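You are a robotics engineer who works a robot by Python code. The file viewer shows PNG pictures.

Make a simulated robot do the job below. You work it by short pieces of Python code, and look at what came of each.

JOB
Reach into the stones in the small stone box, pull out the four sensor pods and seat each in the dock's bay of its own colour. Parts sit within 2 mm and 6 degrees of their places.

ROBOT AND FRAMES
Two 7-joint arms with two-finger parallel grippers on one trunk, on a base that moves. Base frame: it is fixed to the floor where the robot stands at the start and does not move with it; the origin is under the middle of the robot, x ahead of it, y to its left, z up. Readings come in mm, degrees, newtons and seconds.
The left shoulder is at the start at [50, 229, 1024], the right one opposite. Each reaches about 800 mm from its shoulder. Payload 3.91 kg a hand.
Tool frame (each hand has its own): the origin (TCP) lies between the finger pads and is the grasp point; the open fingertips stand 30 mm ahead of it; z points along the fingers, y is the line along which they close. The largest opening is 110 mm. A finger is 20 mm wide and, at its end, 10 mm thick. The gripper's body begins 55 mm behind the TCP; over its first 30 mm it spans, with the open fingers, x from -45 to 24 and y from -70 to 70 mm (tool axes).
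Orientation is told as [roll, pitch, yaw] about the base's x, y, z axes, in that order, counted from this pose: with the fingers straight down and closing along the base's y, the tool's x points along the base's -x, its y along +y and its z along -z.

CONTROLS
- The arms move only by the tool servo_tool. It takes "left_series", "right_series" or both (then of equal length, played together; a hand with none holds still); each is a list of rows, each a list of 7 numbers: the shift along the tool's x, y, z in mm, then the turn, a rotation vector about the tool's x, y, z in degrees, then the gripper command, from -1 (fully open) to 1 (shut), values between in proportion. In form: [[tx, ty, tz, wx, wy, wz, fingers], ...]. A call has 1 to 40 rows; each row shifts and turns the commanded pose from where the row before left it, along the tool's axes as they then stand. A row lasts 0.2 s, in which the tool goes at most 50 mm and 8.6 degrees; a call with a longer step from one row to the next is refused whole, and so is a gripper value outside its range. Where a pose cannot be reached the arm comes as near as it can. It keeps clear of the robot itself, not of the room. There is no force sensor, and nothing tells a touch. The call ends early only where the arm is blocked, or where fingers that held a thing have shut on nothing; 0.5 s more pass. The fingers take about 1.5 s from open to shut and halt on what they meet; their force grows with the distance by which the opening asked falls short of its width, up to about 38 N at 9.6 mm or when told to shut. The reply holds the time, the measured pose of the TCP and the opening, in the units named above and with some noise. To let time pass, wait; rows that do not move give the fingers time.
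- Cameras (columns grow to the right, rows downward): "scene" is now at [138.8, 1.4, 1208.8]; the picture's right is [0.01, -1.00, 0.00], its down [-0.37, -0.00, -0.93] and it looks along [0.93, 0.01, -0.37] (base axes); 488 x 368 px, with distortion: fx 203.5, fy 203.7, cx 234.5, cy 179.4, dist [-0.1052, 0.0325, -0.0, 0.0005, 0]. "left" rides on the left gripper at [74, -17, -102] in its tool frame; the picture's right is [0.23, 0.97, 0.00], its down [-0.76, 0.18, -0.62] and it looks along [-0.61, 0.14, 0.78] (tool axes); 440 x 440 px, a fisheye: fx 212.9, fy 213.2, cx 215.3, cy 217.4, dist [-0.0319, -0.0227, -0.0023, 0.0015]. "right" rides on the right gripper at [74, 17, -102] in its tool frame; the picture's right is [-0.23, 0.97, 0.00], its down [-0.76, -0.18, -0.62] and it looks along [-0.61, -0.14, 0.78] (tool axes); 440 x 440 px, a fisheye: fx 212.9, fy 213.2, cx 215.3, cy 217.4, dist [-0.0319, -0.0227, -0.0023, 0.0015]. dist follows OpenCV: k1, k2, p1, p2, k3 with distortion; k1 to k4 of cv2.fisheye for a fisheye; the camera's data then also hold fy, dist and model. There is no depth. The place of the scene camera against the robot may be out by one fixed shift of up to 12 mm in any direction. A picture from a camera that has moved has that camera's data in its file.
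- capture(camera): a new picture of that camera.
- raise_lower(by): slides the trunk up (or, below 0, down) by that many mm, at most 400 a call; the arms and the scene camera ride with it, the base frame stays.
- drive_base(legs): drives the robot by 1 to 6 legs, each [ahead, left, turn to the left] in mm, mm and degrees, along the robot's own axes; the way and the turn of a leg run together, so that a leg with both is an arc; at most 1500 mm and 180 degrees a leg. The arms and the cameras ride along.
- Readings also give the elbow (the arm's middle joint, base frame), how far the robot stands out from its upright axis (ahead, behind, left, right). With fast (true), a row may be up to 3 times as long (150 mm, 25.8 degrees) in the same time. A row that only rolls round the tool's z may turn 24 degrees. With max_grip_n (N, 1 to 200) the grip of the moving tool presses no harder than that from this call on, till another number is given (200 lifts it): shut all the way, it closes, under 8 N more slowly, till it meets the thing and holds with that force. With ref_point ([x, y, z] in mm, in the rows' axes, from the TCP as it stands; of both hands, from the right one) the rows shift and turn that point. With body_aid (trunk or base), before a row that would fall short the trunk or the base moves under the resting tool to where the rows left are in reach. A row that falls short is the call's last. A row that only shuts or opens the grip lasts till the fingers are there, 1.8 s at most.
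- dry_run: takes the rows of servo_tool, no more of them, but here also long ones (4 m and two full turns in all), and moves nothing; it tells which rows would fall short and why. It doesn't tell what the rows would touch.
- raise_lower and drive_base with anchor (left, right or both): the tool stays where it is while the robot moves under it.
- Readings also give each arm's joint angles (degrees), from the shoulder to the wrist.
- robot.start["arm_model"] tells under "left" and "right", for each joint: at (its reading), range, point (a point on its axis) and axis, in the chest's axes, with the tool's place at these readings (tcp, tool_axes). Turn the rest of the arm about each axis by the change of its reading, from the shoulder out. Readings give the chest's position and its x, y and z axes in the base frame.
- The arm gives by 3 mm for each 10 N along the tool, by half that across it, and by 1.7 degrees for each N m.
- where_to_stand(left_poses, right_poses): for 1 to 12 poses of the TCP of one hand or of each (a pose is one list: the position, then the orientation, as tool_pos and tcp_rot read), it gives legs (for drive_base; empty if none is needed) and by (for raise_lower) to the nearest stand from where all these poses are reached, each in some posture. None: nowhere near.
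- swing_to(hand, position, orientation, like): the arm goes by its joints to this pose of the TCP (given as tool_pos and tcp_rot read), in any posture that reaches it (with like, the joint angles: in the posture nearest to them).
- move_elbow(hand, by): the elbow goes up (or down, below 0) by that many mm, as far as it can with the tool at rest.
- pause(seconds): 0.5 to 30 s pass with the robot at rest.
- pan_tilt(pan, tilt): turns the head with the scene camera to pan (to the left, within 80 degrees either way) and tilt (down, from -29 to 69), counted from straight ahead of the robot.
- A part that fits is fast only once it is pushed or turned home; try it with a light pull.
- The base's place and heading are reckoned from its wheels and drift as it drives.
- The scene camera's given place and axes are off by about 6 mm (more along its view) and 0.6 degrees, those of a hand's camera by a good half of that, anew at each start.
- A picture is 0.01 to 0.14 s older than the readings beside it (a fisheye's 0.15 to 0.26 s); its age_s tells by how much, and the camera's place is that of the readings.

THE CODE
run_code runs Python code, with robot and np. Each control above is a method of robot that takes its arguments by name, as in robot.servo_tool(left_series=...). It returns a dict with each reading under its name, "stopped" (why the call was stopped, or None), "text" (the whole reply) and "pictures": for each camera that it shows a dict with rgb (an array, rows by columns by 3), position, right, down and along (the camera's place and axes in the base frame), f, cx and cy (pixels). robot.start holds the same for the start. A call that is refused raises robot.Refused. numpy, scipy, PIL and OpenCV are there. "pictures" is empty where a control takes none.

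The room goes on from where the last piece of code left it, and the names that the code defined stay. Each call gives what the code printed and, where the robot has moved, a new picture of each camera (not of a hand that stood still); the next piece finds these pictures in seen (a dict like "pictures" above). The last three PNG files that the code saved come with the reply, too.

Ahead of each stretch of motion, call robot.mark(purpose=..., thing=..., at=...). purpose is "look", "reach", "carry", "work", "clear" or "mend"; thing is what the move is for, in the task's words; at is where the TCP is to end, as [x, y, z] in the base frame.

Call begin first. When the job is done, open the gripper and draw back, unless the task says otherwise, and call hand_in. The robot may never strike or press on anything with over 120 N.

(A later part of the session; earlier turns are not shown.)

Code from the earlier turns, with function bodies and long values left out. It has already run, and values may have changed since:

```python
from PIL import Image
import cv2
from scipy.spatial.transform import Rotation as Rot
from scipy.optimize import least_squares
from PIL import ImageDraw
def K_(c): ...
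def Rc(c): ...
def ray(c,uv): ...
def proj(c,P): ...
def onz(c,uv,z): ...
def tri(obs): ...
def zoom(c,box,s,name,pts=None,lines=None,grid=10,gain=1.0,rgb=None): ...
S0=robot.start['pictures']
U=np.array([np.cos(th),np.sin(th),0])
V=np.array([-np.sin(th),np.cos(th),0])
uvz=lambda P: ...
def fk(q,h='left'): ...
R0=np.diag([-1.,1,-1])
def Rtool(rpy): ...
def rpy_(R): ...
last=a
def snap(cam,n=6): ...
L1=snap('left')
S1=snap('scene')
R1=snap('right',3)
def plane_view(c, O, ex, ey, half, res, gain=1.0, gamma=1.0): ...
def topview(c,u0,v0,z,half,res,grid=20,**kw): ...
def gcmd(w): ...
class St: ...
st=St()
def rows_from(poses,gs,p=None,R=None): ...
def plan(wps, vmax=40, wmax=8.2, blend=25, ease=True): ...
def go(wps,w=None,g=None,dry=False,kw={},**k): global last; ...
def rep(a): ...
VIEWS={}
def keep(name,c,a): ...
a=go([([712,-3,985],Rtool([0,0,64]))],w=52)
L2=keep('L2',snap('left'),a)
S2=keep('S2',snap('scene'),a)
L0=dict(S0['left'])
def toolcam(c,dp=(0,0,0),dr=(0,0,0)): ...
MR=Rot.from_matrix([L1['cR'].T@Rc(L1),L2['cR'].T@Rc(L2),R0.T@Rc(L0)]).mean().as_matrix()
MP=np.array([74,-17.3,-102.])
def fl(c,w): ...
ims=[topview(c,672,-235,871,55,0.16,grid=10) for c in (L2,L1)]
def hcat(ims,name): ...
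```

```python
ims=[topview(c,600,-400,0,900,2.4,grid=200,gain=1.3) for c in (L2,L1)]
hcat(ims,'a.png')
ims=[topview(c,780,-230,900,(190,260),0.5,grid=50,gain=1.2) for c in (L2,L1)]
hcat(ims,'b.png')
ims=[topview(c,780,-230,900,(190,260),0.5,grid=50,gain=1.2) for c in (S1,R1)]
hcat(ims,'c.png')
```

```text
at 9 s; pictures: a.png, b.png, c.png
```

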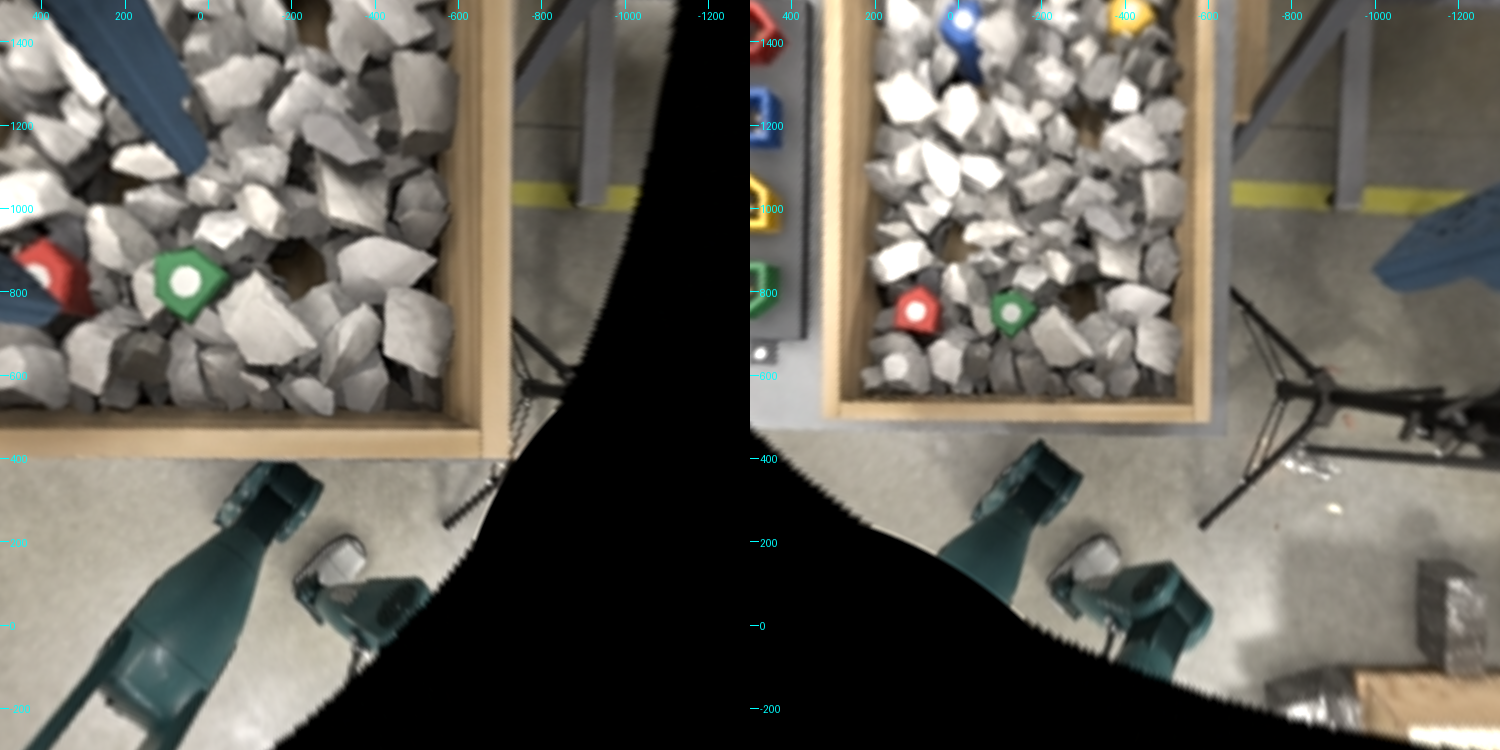

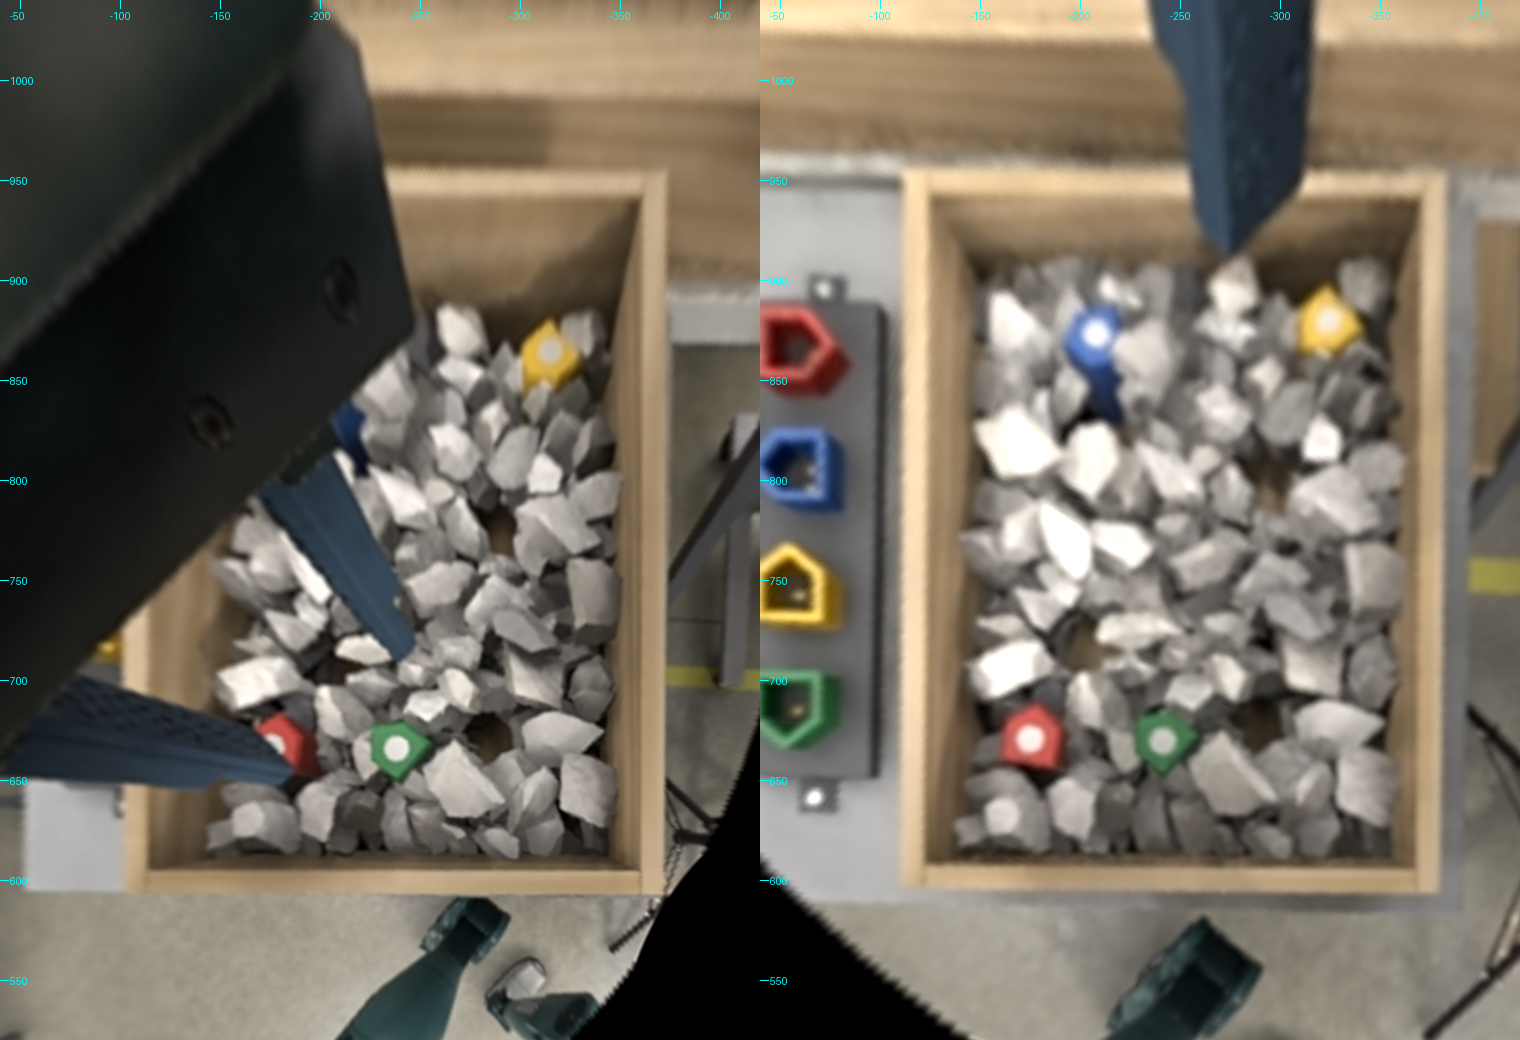

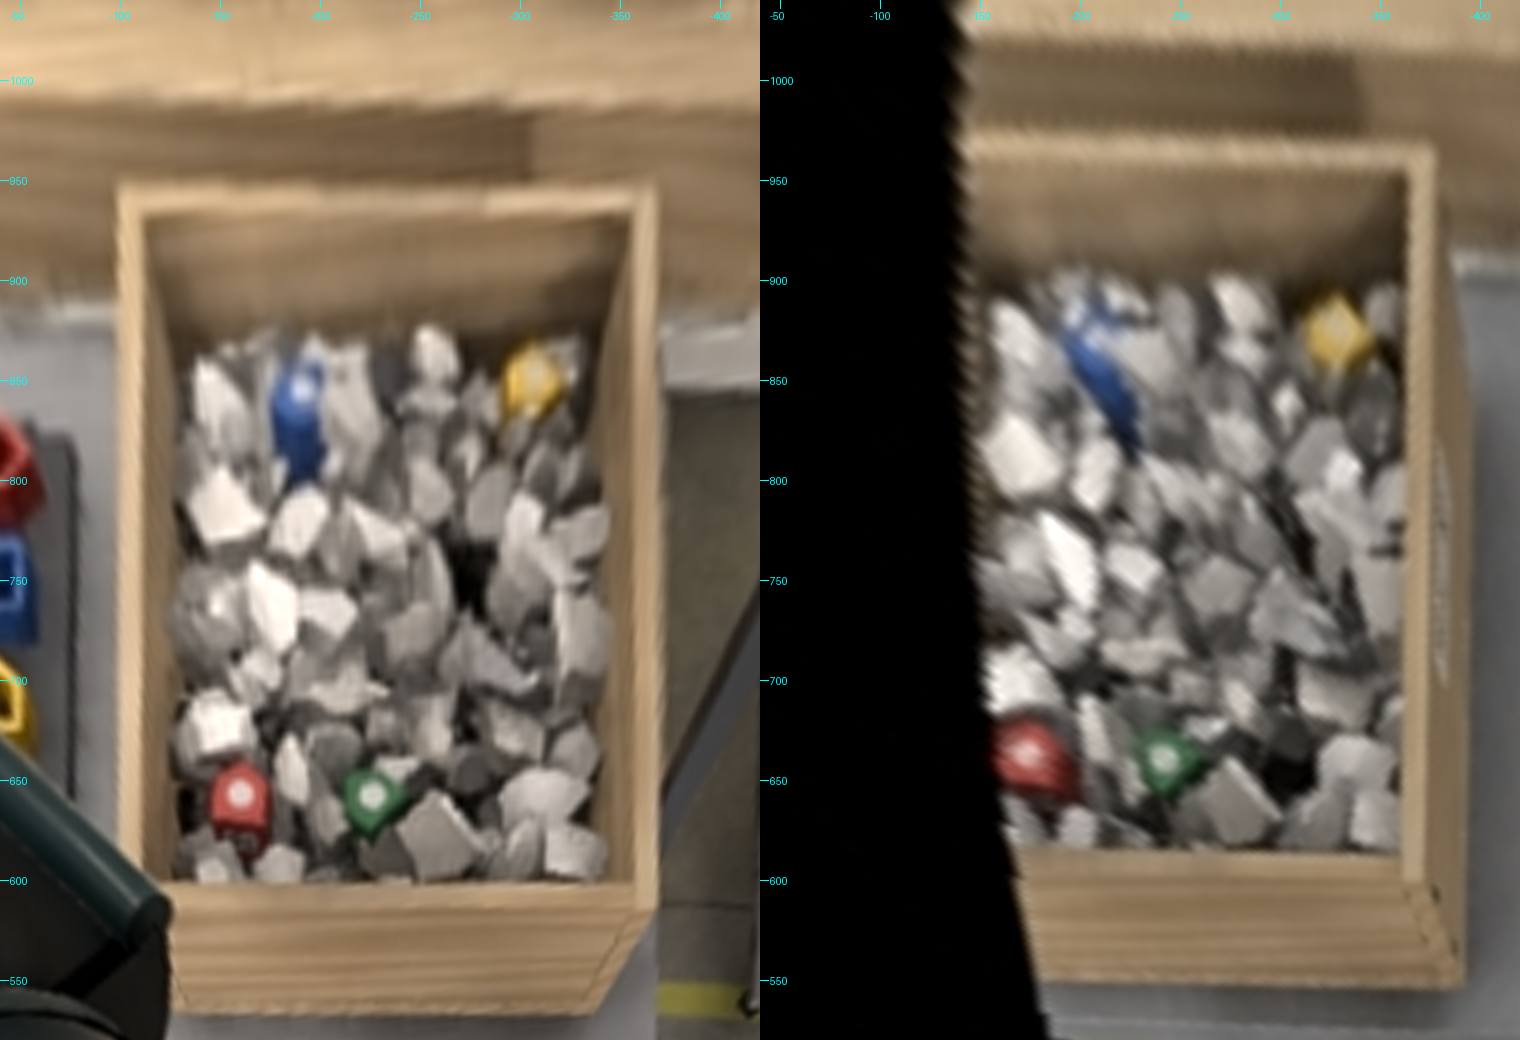

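```python
from scipy.sparse import lil_matrix
def validmask(c,held=False):
    m=np.zeros((440,440),np.uint8); cv2.circle(m,(217,218),212,1,-1)
    cv2.fillPoly(m,[np.array([(82,225),(200,245),(352,264),(372,340),(372,440),(40,440),(42,310)])],0)
    t=toolcam(c); w=c['w']
    for sg in (-1,1):
        pts=[(x,sg*(w/2+y),z) for x in(-15,11) for y,z in ((-3,33),(12,33),(20,0),(26,-55),(-3,-55))]
        cv2.fillConvexPoly(m,cv2.convexHull(proj(t,np.array(pts)).astype(np.int32)),0)
    if c.get('held'):
        pts=[(x,y,z) for x in(-32,32) for y in (-20,20) for z in (0,85)]
        cv2.fillConvexPoly(m,cv2.convexHull(proj(t,np.array(pts)).astype(np.int32)),0)
    return m
CAL=dict(dp=np.zeros(3),dr=np.zeros(3)); VC={}
def cor(c,dp=None,dr=None,v=None):
    dp=CAL['dp'] if dp is None else dp; dr=CAL['dr'] if dr is None else dr
    Rt=Rc(c)@MR.T; pt=c['position']-Rt@MP
    if v is not None: Rt=Rot.from_rotvec(v[3:],degrees=True).as_matrix()@Rt; pt=pt+v[:3]
    d=dict(c); R=Rt@Rot.from_rotvec(dr,degrees=True).as_matrix()@MR
    d['position']=pt+Rt@(MP+dp); d['right'],d['down'],d['along']=R.T; d['Rt']=Rt; d['pt']=pt; return d
def CV(n): return cor(VIEWS[n],v=VC.get(n))
def match(na,nb,u0,v0,z,half,res,win=9,srch=16,nmax=150,thr=0.9):
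    ims=[];ms=[];cs=[CV(na),CV(nb)]; O=U*u0+V*v0+[0,0,z]
    px=[np.linalg.norm(c['position']-O)/213 for c in cs]
    for c,p in zip(cs,px):
        g=cv2.cvtColor(plane_view(c,O,-V,U,half,res),cv2.COLOR_RGB2GRAY).astype(np.float32)
        sg=0.9*np.sqrt(max(px)**2-p**2)/res
        if sg>0.2: g=cv2.GaussianBlur(g,(0,0),sg)
        d=dict(c); d['rgb']=validmask(c)*255.; m=(plane_view(d,O,-V,U,half,res)>250).astype(np.uint8)
        ims.append(g); ms.append(cv2.erode(m,np.ones((2*win+1,2*win+1)),borderValue=0))
    f=cv2.goodFeaturesToTrack(ims[0],nmax,0.02,win,mask=ms[0],blockSize=7); out=[]
    if f is None: return out
    W=lambda x,y: O-V*(-half[0]+(x+.5)*res)+U*(half[1]-(y+.5)*res)
    for x,y in f[:,0].astype(int):
        x0,y0=max(0,x-win-srch),max(0,y-win-srch)
        S=cv2.matchTemplate(ims[1][y0:y+win+srch+1,x0:x+win+srch+1],ims[0][y-win:y+win+1,x-win:x+win+1],cv2.TM_CCOEFF_NORMED)
        j,i=np.unravel_index(S.argmax(),S.shape)
        if S[j,i]<thr or min(i,j)<1 or j>=S.shape[0]-1 or i>=S.shape[1]-1 or not ms[1][y0+j+win,x0+i+win]: continue
        g=np.array([S[j,i+1]-S[j,i-1],S[j+1,i]-S[j-1,i]])/2; hxy=(S[j+1,i+1]+S[j-1,i-1]-S[j+1,i-1]-S[j-1,i+1])/4
        H=np.array([[S[j,i+1]+S[j,i-1]-2*S[j,i],hxy],[hxy,S[j+1,i]+S[j-1,i]-2*S[j,i]]]); d=-np.linalg.solve(H,g)
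        if abs(d).max()>1: continue
        out.append([(na,proj(cs[0],W(x,y))),(nb,proj(cs[1],W(x0+i+win+d[0],y0+j+win+d[1]))),W(x,y)])
    return out
TR=[]  # (obs list, initial point, z prior, z sigma)
def addm(ms,z,sz):
    for m in ms: TR.append((m[:-1],m[-1],z,sz))
    print(len(ms),'matches')
addm(match('L2','L1',770,-240,855,(130,175),0.8,win=11),855,20)
def BA(verbose=True):
    names=sorted({n for t in TR for n,_ in t[0]}); nv=len(names); N=len(TR)
    idx={n:[(i,uv) for i,t in enumerate(TR) for m,uv in t[0] if m==n] for n in names}
    I={n:np.array([i for i,_ in idx[n]]) for n in names}; UV={n:np.array([u for _,u in idx[n]]) for n in names}
    zp=np.array([t[2] for t in TR]); zs=np.array([t[3] for t in TR]); P0=np.array([t[1] for t in TR])
    D={n:ray(VIEWS[n],UV[n])@Rc(VIEWS[n]) for n in names}
    def res(x,full=False):
        A=np.zeros((N,3,3)); b=np.zeros((N,3)); cs={}
        for k,n in enumerate(names):
            c=cor(VIEWS[n],x[:3],x[3:6],x[6+6*k:12+6*k]); cs[n]=c; d=D[n]@Rc(c).T
            w=(213/0.35/np.linalg.norm(P0[I[n]]-c['position'],axis=1))**2
            M=(np.eye(3)-d[:,:,None]*d[:,None,:])*w[:,None,None]; np.add.at(A,I[n],M); np.add.at(b,I[n],M@c['position'])
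        A[:,2,2]+=1/zs**2; b[:,2]+=zp/zs**2
        P=np.linalg.solve(A,b[...,None])[...,0]
        e=np.concatenate([(proj(cs[n],P[I[n]])-UV[n]).ravel()/0.35 for n in names])
        if full: return P,e*0.35
        e=np.r_[e,(P[:,2]-zp)/zs]; e=np.sign(e)*np.sqrt(np.log1p(e*e))
        t=toolcam(L2,x[:3],x[3:6]); fr=np.concatenate([(proj(t,np.array(p,float)).reshape(-1,2).mean(0)-uv)/sg for p,uv,sg in FING])
        return np.r_[e,x[:3]/3,x[3:6]/0.35,(x[6:].reshape(-1,6)/[.5,.5,.5,.06,.06,.06]).ravel(),fr]
    o=least_squares(res,np.r_[CAL['dp'],CAL['dr'],np.zeros(6*nv)]); x=o.x
    CAL['dp'],CAL['dr']=x[:3],x[3:6]
    for k,n in enumerate(names): VC[n]=x[6+6*k:12+6*k]
    P,e=res(x,True); sd=np.sqrt(np.diag(np.linalg.inv(o.jac.T@o.jac)))
    print('mount',x[:6].round(2),'sd',sd[:6].round(2),'med err',np.median(abs(e)).round(3))
    if verbose:
        for n in names: print(n,VC[n].round(2))
    return P
# middle of the fingertips' inner end edges
FING=[([(10,55,30),(-10,55,30)],(283.2,202.7),1.0),([(10,-55,30),(-10,-55,30)],(142,175.3),1.0),([(10,26.1,30),(-10,26.1,30)],(250.3,195.2),1.0)]
P=BA()
print(np.percentile(P[:,2],[10,50,90]))
```

```text
109 matches
mount [ 2.02 -1.18 -1.42 -0.24  0.61  0.15] sd [0.92 0.85 0.9  0.17 0.18 0.29] med err 0.081
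L1 [0.01 0.24 0.11 0.02 0.01 0.06]
L2 [-0.01 -0.24 -0.23 -0.01 -0.   -0.07]
[846.03459755 858.08907441 866.74253364]
at 9 s; pictures: none, as the robot has not moved
```

```python
c1,c2=CV('L1'),CV('L2')
def t2uv(c,x,y,u0=780,v0=-230,z=900,half=(190,260),res=0.5): return proj(c,U*(u0+half[1]-y*res)+V*(v0+half[0]-x*res)+[0,0,z])
cor_obs=[ # L2, L1, S1, R1
 [t2uv(L2,664,894),t2uv(L1,1439-760,893),t2uv(S1,657,909),t2uv(R1,1425-760,880)],
 [t2uv(L2,667,171),t2uv(L1,1447-760,172),t2uv(S1,657,183),t2uv(R1,1437-760,143)],
 [t2uv(L2,124,891),t2uv(L1,900-760,886),None,None],
 [None,t2uv(L1,903-760,169),t2uv(S1,117,183),None],
 [(219.7,149.3),(249.5,79.8),(251.8,201),(381.4,103.5)],
 [(57.5,193),(261.3,192),(283,149.5),(396,174)],
 [None,(283,66.5),(223.6,197.8),(391,89.5)],
 [None,(309.8,165.6),(245.4,147.5),(413.7,147.5)]]
def adj(c,x):
    d=dict(c); R=Rot.from_rotvec(x[3:],degrees=True).as_matrix()@Rc(c); d['position']=c['position']+x[:3]; d['right'],d['down'],d['along']=R.T; return d
def f(x,show=False):
    cs=[c2,c1,adj(S1,x[:6]),adj(R1,x[6:])]; e=[]
    for o in cor_obs:
        ob=[(c,np.array(u)) for c,u in zip(cs,o) if u is not None]; P,er=tri(ob)
        e+=[(proj(c,P)-u)/0.4 for c,u in ob]
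        if show: print(P.round(1),uvz(P),er)
    return np.r_[np.concatenate(e),x/[7,7,7,.6,.6,.6,3,3,3,.4,.4,.4]]
o=least_squares(f,np.zeros(12)); XS,XR=o.x[:6],o.x[6:]; print(o.x.round(2)); f(o.x,True)
cs1,cr1=adj(S1,XS),adj(R1,XR)
def lookview(c,P,half,res,up=(0,0,1),lines=None,**kw):
    d=np.array(P)-c['position']; d/=np.linalg.norm(d); ex=np.cross(d,up); ex/=np.linalg.norm(ex); ey=np.cross(ex,d)
    im=Image.fromarray(plane_view(c,P,ex,ey,half,res,**kw)); dr=ImageDraw.Draw(im)
    hx,hy=(half,half) if np.isscalar(half) else half
    for L in (lines or []):
        Q=np.array(L)-c['position']; Q=Q*(((P-c['position'])@d)/(Q@d))[:,None]+c['position']-P
        dr.line([((q@ex+hx)/res,(hy-q@ey)/res) for q in Q],fill=(255,0,255))
    return im
Pg=tri([(c,np.array(u)) for c,u in zip([c2,c1,cs1,cr1],cor_obs[4])])[0]
hcat([lookview(c,Pg,36,0.2,gain=1.3) for c in (c2,c1,cs1,cr1)],'a.png')
```

```text
[ 6.79 -4.3   1.79  0.16  0.17 -0.49 -2.14 -1.2  -2.77 -0.39  0.42  0.1 ]
[ 679.6 -163.2  900.2] [ 589. -376.  900.] [array([0.3, 0.1]), array([-0.3,  0.3]), array([-0.1, -0.2]), array([-0.1, -0.2])]
[1024.9  -48.6  897.2] [ 953. -380.  897.] [array([-0.4, -0.5]), array([0.4, 0.5]), array([0.1, 0.5]), array([ 0.3, -0.2])]
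[593.6  95.7 898.5] [ 592. -103.  898.] [array([-0.2,  0.1]), array([-0.1, -0.1])]
[933.5 206.2 904. ] [ 950. -109.  904.] [array([-0.2, -0. ]), array([-0.1, -0.1])]
[707.4  -3.6 874.9] [ 668. -234.  875.] [array([-0.1,  0.4]), array([-0.2,  0.1]), array([0.1, 0. ]), array([ 0. , -0.2])]
[949.5 -13.6 872.4] [ 893. -322.  872.] [array([0.1, 0.1]), array([ 0.4, -0. ]), array([0.3, 0.1]), array([0., 0.])]
[685.8  64.  875. ] [ 669. -163.  875.] [array([-0.1,  0.1]), array([-0. ,  0.1]), array([ 0.1, -0. ])]
[896.5  98.4 881.1] [ 880. -199.  881.] [array([ 0.1, -0.7]), array([-0.2, -0.4]), array([-0.2,  0.3])]
at 9 s; pictures: a.png
```

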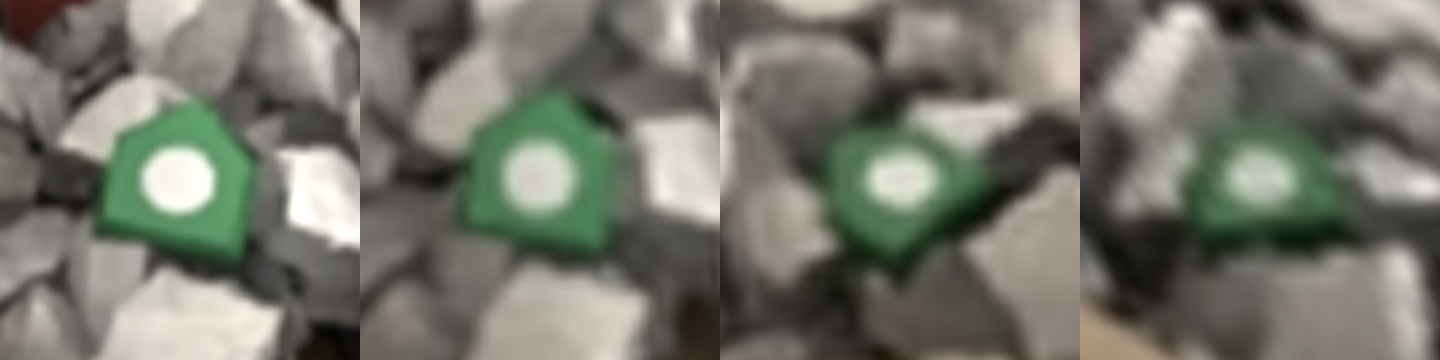

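```python
def sat(c,k=2.0):
    d=dict(c); a=c['rgb'].astype(float); m=a.mean(2,keepdims=True); d['rgb']=np.clip(m+(a-m)*k,0,255); return d
def vcat(names,name):
    ims=[Image.open(n) for n in names]; W=Image.new('RGB',(max(i.width for i in ims),sum(i.height for i in ims))); y=0
    for i in ims: W.paste(i,(0,y)); y+=i.height
    W.save(name)
def grid(rows,name):
    rows=[[Image.fromarray(i) if isinstance(i,np.ndarray) else i for i in r] for r in rows]
    W=Image.new('RGB',(max(sum(i.width for i in r) for r in rows),sum(max(i.height for i in r) for r in rows))); y=0
    for r_ in rows:
        x=0
        for i in r_: W.paste(i,(x,y)); x+=i.width
        y+=max(i.height for i in r_)
    W.save(name)
PODS=dict(green=Pg,red=np.array([685.8,64,875.]),blue=np.array([896.5,98.4,881.]),yellow=np.array([949.5,-13.6,872.4]))
grid([[lookview(sat(c,1.5),P-[0,0,8],36,0.2,gain=1.1,gamma=0.55) for c in (c2,c1,cs1,cr1)] for P in PODS.values()],'a.png')
```

```text
at 9 s; pictures: a.png
```

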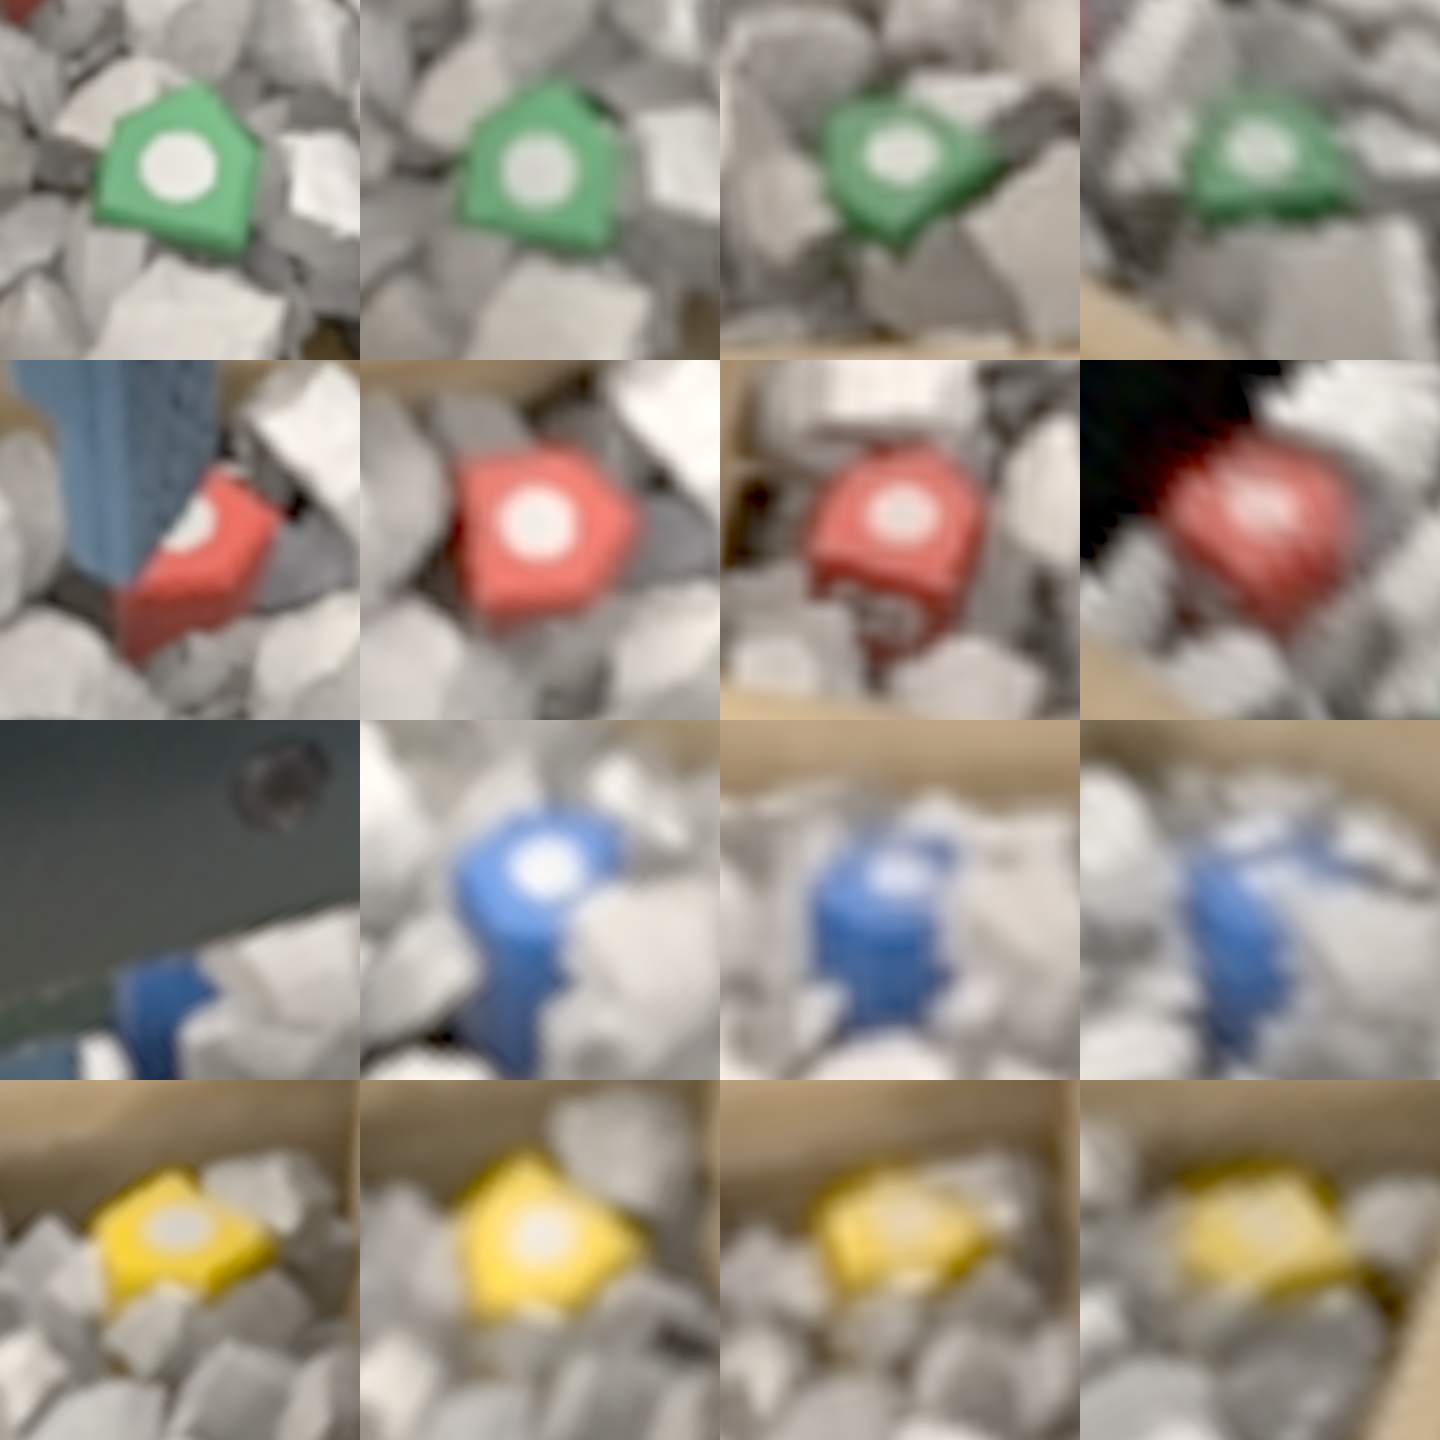

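```python
def house(a,b,s,t,off=0.):
    P=np.array([(-b,-a),(s,-a),(t,0),(s,a),(-b,a)],float)  # CCW
    if off==0: return P
    N=[]; 
    for i in range(5):
        e=P[(i+1)%5]-P[i]; N.append(np.array([e[1],-e[0]])/np.linalg.norm(e))
    return np.array([P[i]+off*(N[i-1]+N[i])/(1+N[i-1]@N[i]) for i in range(5)])
SH=dict(a=14.5,b=14.,s=6.,t=17.5,ch=2.5,r=7.4,L=65.,cb=2.5)
def podfaces(sh):
    z=lambda P,h: np.c_[P,np.full(len(P),h)]
    H=lambda o: house(sh['a'],sh['b'],sh['s'],sh['t'],o)
    rings=[z(H(-sh['ch']),0),z(H(0),-sh['ch']),z(H(0),-sh['L']+sh['cb']),z(H(-sh['cb']),-sh['L'])]
    F=[rings[0]]
    for k in range(3):
        for i in range(5):
            j=(i+1)%5; F.append(np.array([rings[k][i],rings[k+1][i],rings[k+1][j],rings[k][j]]))
    F.append(rings[3][::-1]); return F
class Patch:
    def __init__(s,c,P,rad,sig=0.8,ss=2,mask=None):
        s.c=c; Ps=np.atleast_2d(P); pts=np.concatenate([Ps+rad*np.array(d) for d in np.r_[np.eye(3),-np.eye(3)]*1.25]); uv=proj(c,pts)
        h,w=c['rgb'].shape[:2]; s.x0,s.y0=np.maximum(np.floor(uv.min(0)).astype(int),0); s.x1,s.y1=np.minimum(np.ceil(uv.max(0)).astype(int)+1,[w,h])
        s.img=c['rgb'][s.y0:s.y1,s.x0:s.x1].astype(float); s.ss=ss; s.sig=sig
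        X,Y=np.meshgrid(s.x0-.5+(np.arange((s.x1-s.x0)*ss)+.5)/ss,s.y0-.5+(np.arange((s.y1-s.y0)*ss)+.5)/ss)
        s.d=ray(c,np.c_[X.ravel(),Y.ravel()]).reshape(X.shape+(3,)); s.k=c['f']*ss
        im=s.img.reshape(-1,3); n=im/np.linalg.norm(im+1e-6,axis=1)[:,None]; ok=(n@np.ones(3)/3**.5>0.99)&(im.mean(1)>25)
        s.g=im[ok].mean(0) if ok.sum()>10 else np.ones(3); s.g/=np.linalg.norm(s.g)
        s.m=np.ones(s.img.shape[:2]) if mask is None else mask[s.y0:s.y1,s.x0:s.x1].astype(float); s.w=s.m.ravel().copy(); s.inside=None
    def cov(s,F):
        Q=F-s.c['position']; n=np.cross(Q[1]-Q[0],Q[2]-Q[1])
        if n@Q[0]>=0: return np.zeros(s.d.shape[:2])
        N=np.cross(np.roll(Q,-1,0),Q); N/=np.linalg.norm(N,axis=1)[:,None]
        return np.clip(1-np.clip(.5-(s.d@N.T)*s.k,0,1).sum(2),0,1)
    def down(s,A):
        A=cv2.GaussianBlur(A,(0,0),s.sig*s.ss); return A.reshape(A.shape[0]//s.ss,s.ss,-1,s.ss).mean((1,3))
    def solve(s,C,upd=False,c0=None,cs=14):
        A=np.stack([s.down(c).ravel() for c in C],1); I=s.img.reshape(-1,3)
        if upd or s.inside is None: s.inside=np.clip((A.sum(1)-.9)/.08,0,1)
        lum=I@s.g; ch=I-lum[:,None]*s.g
        def ls(A,y,w):
            Aw=A*w[:,None]; return A@np.linalg.solve(Aw.T@Aw+1e-2*np.eye(A.shape[1]),Aw.T@(y*w[:,None]))
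        mc=ls(A,ch,s.w); ml=ls(A,lum[:,None],s.w*s.inside)
        e=np.c_[mc-ch,(ml[:,0]-lum)*s.inside*.5]; s.model=(mc+(ml*s.inside[:,None]+(lum*(1-s.inside))[:,None])*s.g).reshape(s.img.shape)
        if upd: s.w=s.m.ravel()/(1+(e**2).sum(1)/cs**2)**.5
        return (e*s.w[:,None]).ravel()
    def pod(s,p,R,sh,upd=False,sides=True):
        C=[s.cov(F@R.T+p) for F in podfaces(sh)]
        n=R[:,2]; t=((p-s.c['position'])@n)/(s.d@n); rr=np.linalg.norm(s.c['position']+s.d*t[...,None]-p,axis=2)
        D=np.clip(.5+(sh['r']-rr)/abs(t)*s.k,0,1)*C[0]; C[0]=C[0]-D
        if not sides and upd:   # leave out the lower sides, which stones may hide
            S=s.down(sum(C[6:])); s.m=s.m0*(S<0.08) if hasattr(s,'m0') else (S<0.08)*1.
        return s.solve(C+[D],upd)
def Rpod(az,pitch=0,roll=0): return Rot.from_euler('ZYX',[az,pitch,roll],degrees=True).as_matrix()
def podlines(p,R,sh=None,c=None):
    out=[]
    for F in podfaces(sh or SH):
        Q=F@R.T+p
        if c is None or np.cross(Q[1]-Q[0],Q[2]-Q[1])@(Q[0]-c['position'])<0: out.append(np.r_[Q,Q[:1]])
    return out
def fitpod(pats,p,R,free=(),sh=None,sides=False,offs=None,its=4):
    sh=dict(sh or SH); n=len(pats); offs=offs or [0.4]*n
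    x=np.r_[np.zeros(6),[sh[k] for k in free],np.zeros(3*n)]; nf=len(free)
    def un(x): return p+x[:3],R@Rot.from_rotvec(x[3:6],degrees=True).as_matrix(),{**sh,**dict(zip(free,x[6:6+nf]))},x[6+nf:].reshape(n,3)
    def f(x,upd=False):
        q,Q,s_,o=un(x); return np.concatenate([P.pod(q+o[i],Q,s_,upd,sides)/12 for i,P in enumerate(pats)]+[(o/np.array(offs)[:,None]).ravel()])
    for it in range(its):
        f(x,True);f(x,True); o=least_squares(lambda y:f(y-100),x+100,diff_step=5e-4,max_nfev=8); x=o.x-100
    q,Q,s_,of=un(x); sd=np.sqrt(np.diag(np.linalg.pinv(o.jac.T@o.jac)))
    print('p',q.round(1),'az,pitch,roll',Rot.from_matrix(Q).as_euler('ZYX',degrees=True).round(1),{k:round(s_[k],2) for k in free},'sd',sd[:6+nf].round(1),'cost',round(o.cost,1))
    return q,Q,s_,of
def showfit(cs,p,R,sh=None,name='a.png',half=36,res=0.2,cen=8):
    P=p-R[:,2]*cen
    grid([[lookview(c,P,half,res,gamma=.7,lines=podlines(p,R,sh,c)) for c in cs],[lookview(c,P,half,res,gamma=.7) for c in cs]],name)
import time; t0=time.time()
cs=[c2,c1,cs1,cr1]
pg,Rg,sh,of=fitpod([Patch(c,Pg,22,sig=sg) for c,sg in zip(cs,(.9,.9,.6,.8))],Pg,Rpod(66,-18),free=('a','b','s','t','ch','r'),offs=[.3,.5,1,1]); print(of.round(1),time.time()-t0)
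showfit(cs,pg,Rg,sh)
```

```text
p [707.3  -3.6 875.4] az,pitch,roll [67.8  3.4 -0.1] {'a': np.float64(15.42), 'b': np.float64(13.85), 's': np.float64(7.49), 't': np.float64(21.19), 'ch': np.float64(2.22), 'r': np.float64(7.22)} sd [0.3 0.4 1.1 1.3 1.2 0.6 0.3 0.4 0.7 0.7 0.4 0.1] cost 82.5
[[-0.1 -0.1 -0.1]
 [ 0.2  0.5  0.1]
 [ 0.1 -0.4 -0. ]
 [ 0.3  0.2  0.3]] 10.789336204528809
at 9 s; pictures: a.png
```

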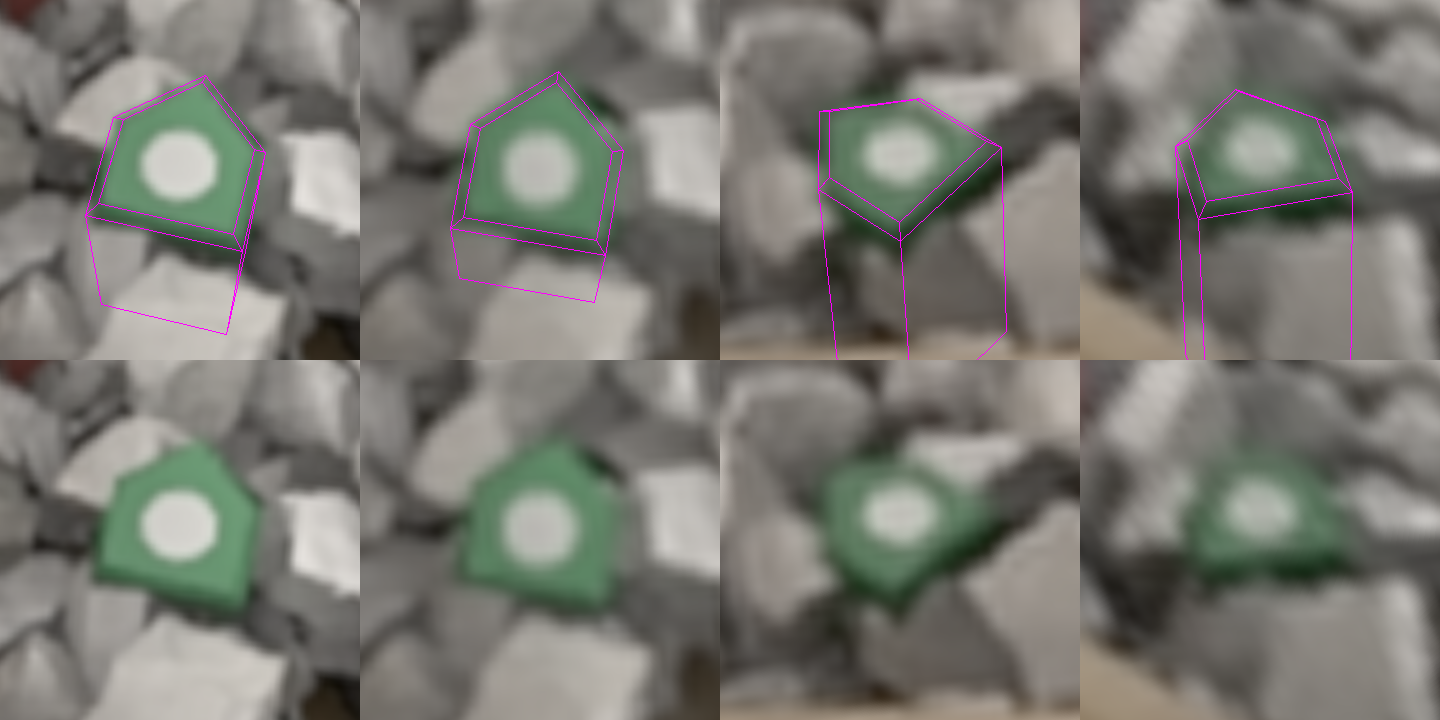

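```python
def solve(s,C,upd=False,c0=None,cs=14):
    A=np.stack([s.down(c).ravel() for c in C],1); I=s.img.reshape(-1,3); n=A.shape[1]
    if upd or s.inside is None: s.inside=np.clip((A.sum(1)-.9)/.08,0,1)
    lum=I@s.g; ch=I-lum[:,None]*s.g
    Pm=np.zeros((n,n))
    if c0 is None:
        for i in range(1,6): Pm[i,i]=1.5; Pm[i,0]=-.8*1.5
        for i in range(6,11): Pm[i,i]=1.; Pm[i,0]=-.5
        for i in range(11,16): Pm[i,i]=1.5; Pm[i,i-5]=-.7*1.5
    else: Pm=c0
    def ls(A,y,w):
        Aw=A*w[:,None]; return A@np.linalg.solve(Aw.T@Aw+Pm.T@Pm+1e-3*np.eye(n),Aw.T@(y*w[:,None]))
    mc=ls(A,ch,s.w); ml=ls(A,lum[:,None],s.w*s.inside)
    e=np.c_[mc-ch,(ml[:,0]-lum)*s.inside*.5]; s.model=(mc+(ml*s.inside[:,None]+(lum*(1-s.inside))[:,None])*s.g).reshape(s.img.shape)
    if upd: s.w=s.m.ravel()/(1+(e**2).sum(1)/cs**2)**.5
    return (e*s.w[:,None]).ravel()
Patch.solve=solve
pg,Rg,sh,of=fitpod([Patch(c,Pg,22,sig=sg) for c,sg in zip(cs,(.9,.9,.6,.8))],pg,Rg,free=('a','b','s','t','ch','r'),offs=[.3,.5,1,1])
robot.mark(purpose="reach",thing="green sensor pod",at=[707.5,-3.4,925])
a=go([([707.5,-3.4,925],Rtool([0,0,67.5]))],w=42,vmax=25)
L3=keep('L3',snap('left'),a)
addm(match('L3','L2',700,-245,858,(110,100),0.5,win=11,srch=20),858,20)
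P=BA()
zoom(L3,(120,80,320,260),6,'l.png',grid=20)
```

```text
p [707.3  -3.5 875.3] az,pitch,roll [67.6  2.9 -0.7] {'a': np.float64(14.92), 'b': np.float64(12.85), 's': np.float64(7.94), 't': np.float64(21.09), 'ch': np.float64(1.81), 'r': np.float64(7.2)} sd [0.3 0.4 1.1 1.2 1.8 0.9 0.3 0.5 0.5 0.6 0.4 0.1] cost 87.6
stopped None t 10.5 
 cmd [707.5  -3.4 925. ] [ 0.   0.  67.5] 
 meas [707.9, -1.6, 924.7] [0.2, 0.0, 67.2] w 41.3 
 q [108.0, 77.2, -111.6, 132.4, -89.7, 84.4, -32.9] elbow [633.5, 288.7, 1141.8] chest [288.5, -129.1, 1124.3]
65 matches
mount [ 1.85 -0.94 -1.29 -0.2   0.63  0.18] sd [0.88 0.83 0.84 0.16 0.18 0.28] med err 0.093
L1 [0.07 0.24 0.11 0.02 0.   0.07]
L2 [ 0.08 -0.52 -0.27  0.01  0.01 -0.04]
L3 [-0.15  0.28  0.04 -0.02 -0.02 -0.04]
at 13 s; pictures: scene, left, l.png
```

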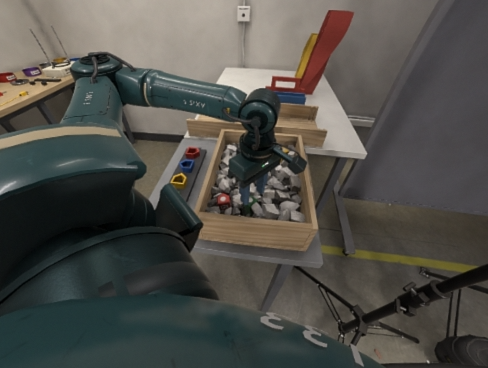

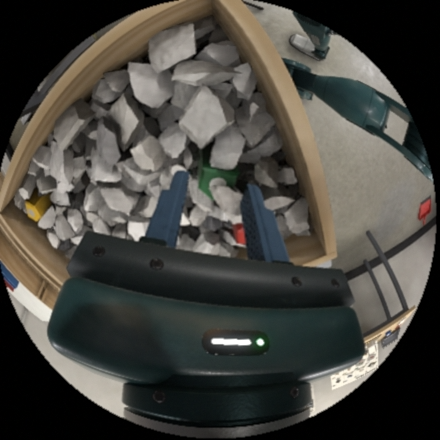

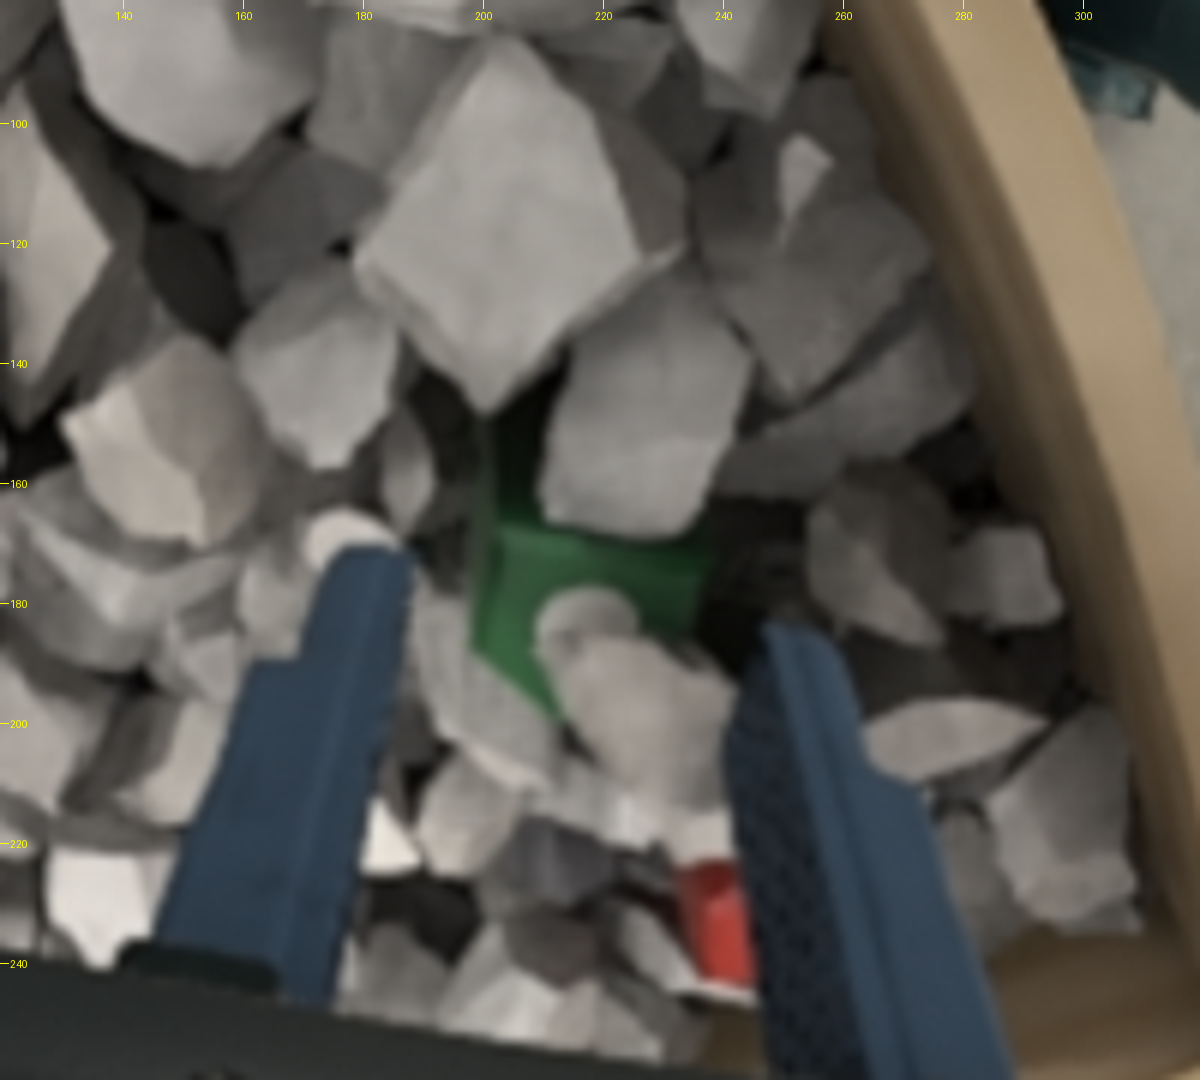

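```python
L3b=keep('L3b',snap('left'),a); S3=keep('S3',snap('scene'),a); R3=snap('right')
print(S3['position'],S1['position'],S2['position'],L3b['position'],L3['position'])
cs3,cr3=adj(S3,XS),adj(R3,XR)
grid([[lookview(c,pg+[0,20,-10],(110,75),0.3,gamma=.8) for c in (cs1,cs3)],[lookview(c,pg+[0,20,-10],(110,75),0.3,gamma=.8) for c in (cr1,cr3)]],'a.png')
hcat([topview(CV(n),720,-240,865,(125,130),0.5,grid=50,gain=1.2) for n in ('L2','L3','L3b')],'b.png')
zoom(L3b,(120,80,320,260),6,'l.png',grid=20)
```

```text
[ 398.4 -100.7 1267.3] [ 398.4 -100.7 1266.2] [ 398.3 -100.7 1267.3] [ 696.1  -77.9 1027.9] [ 696.1         -77.81666667 1027.88333333]
at 13 s; pictures: a.png, b.png, l.png
```

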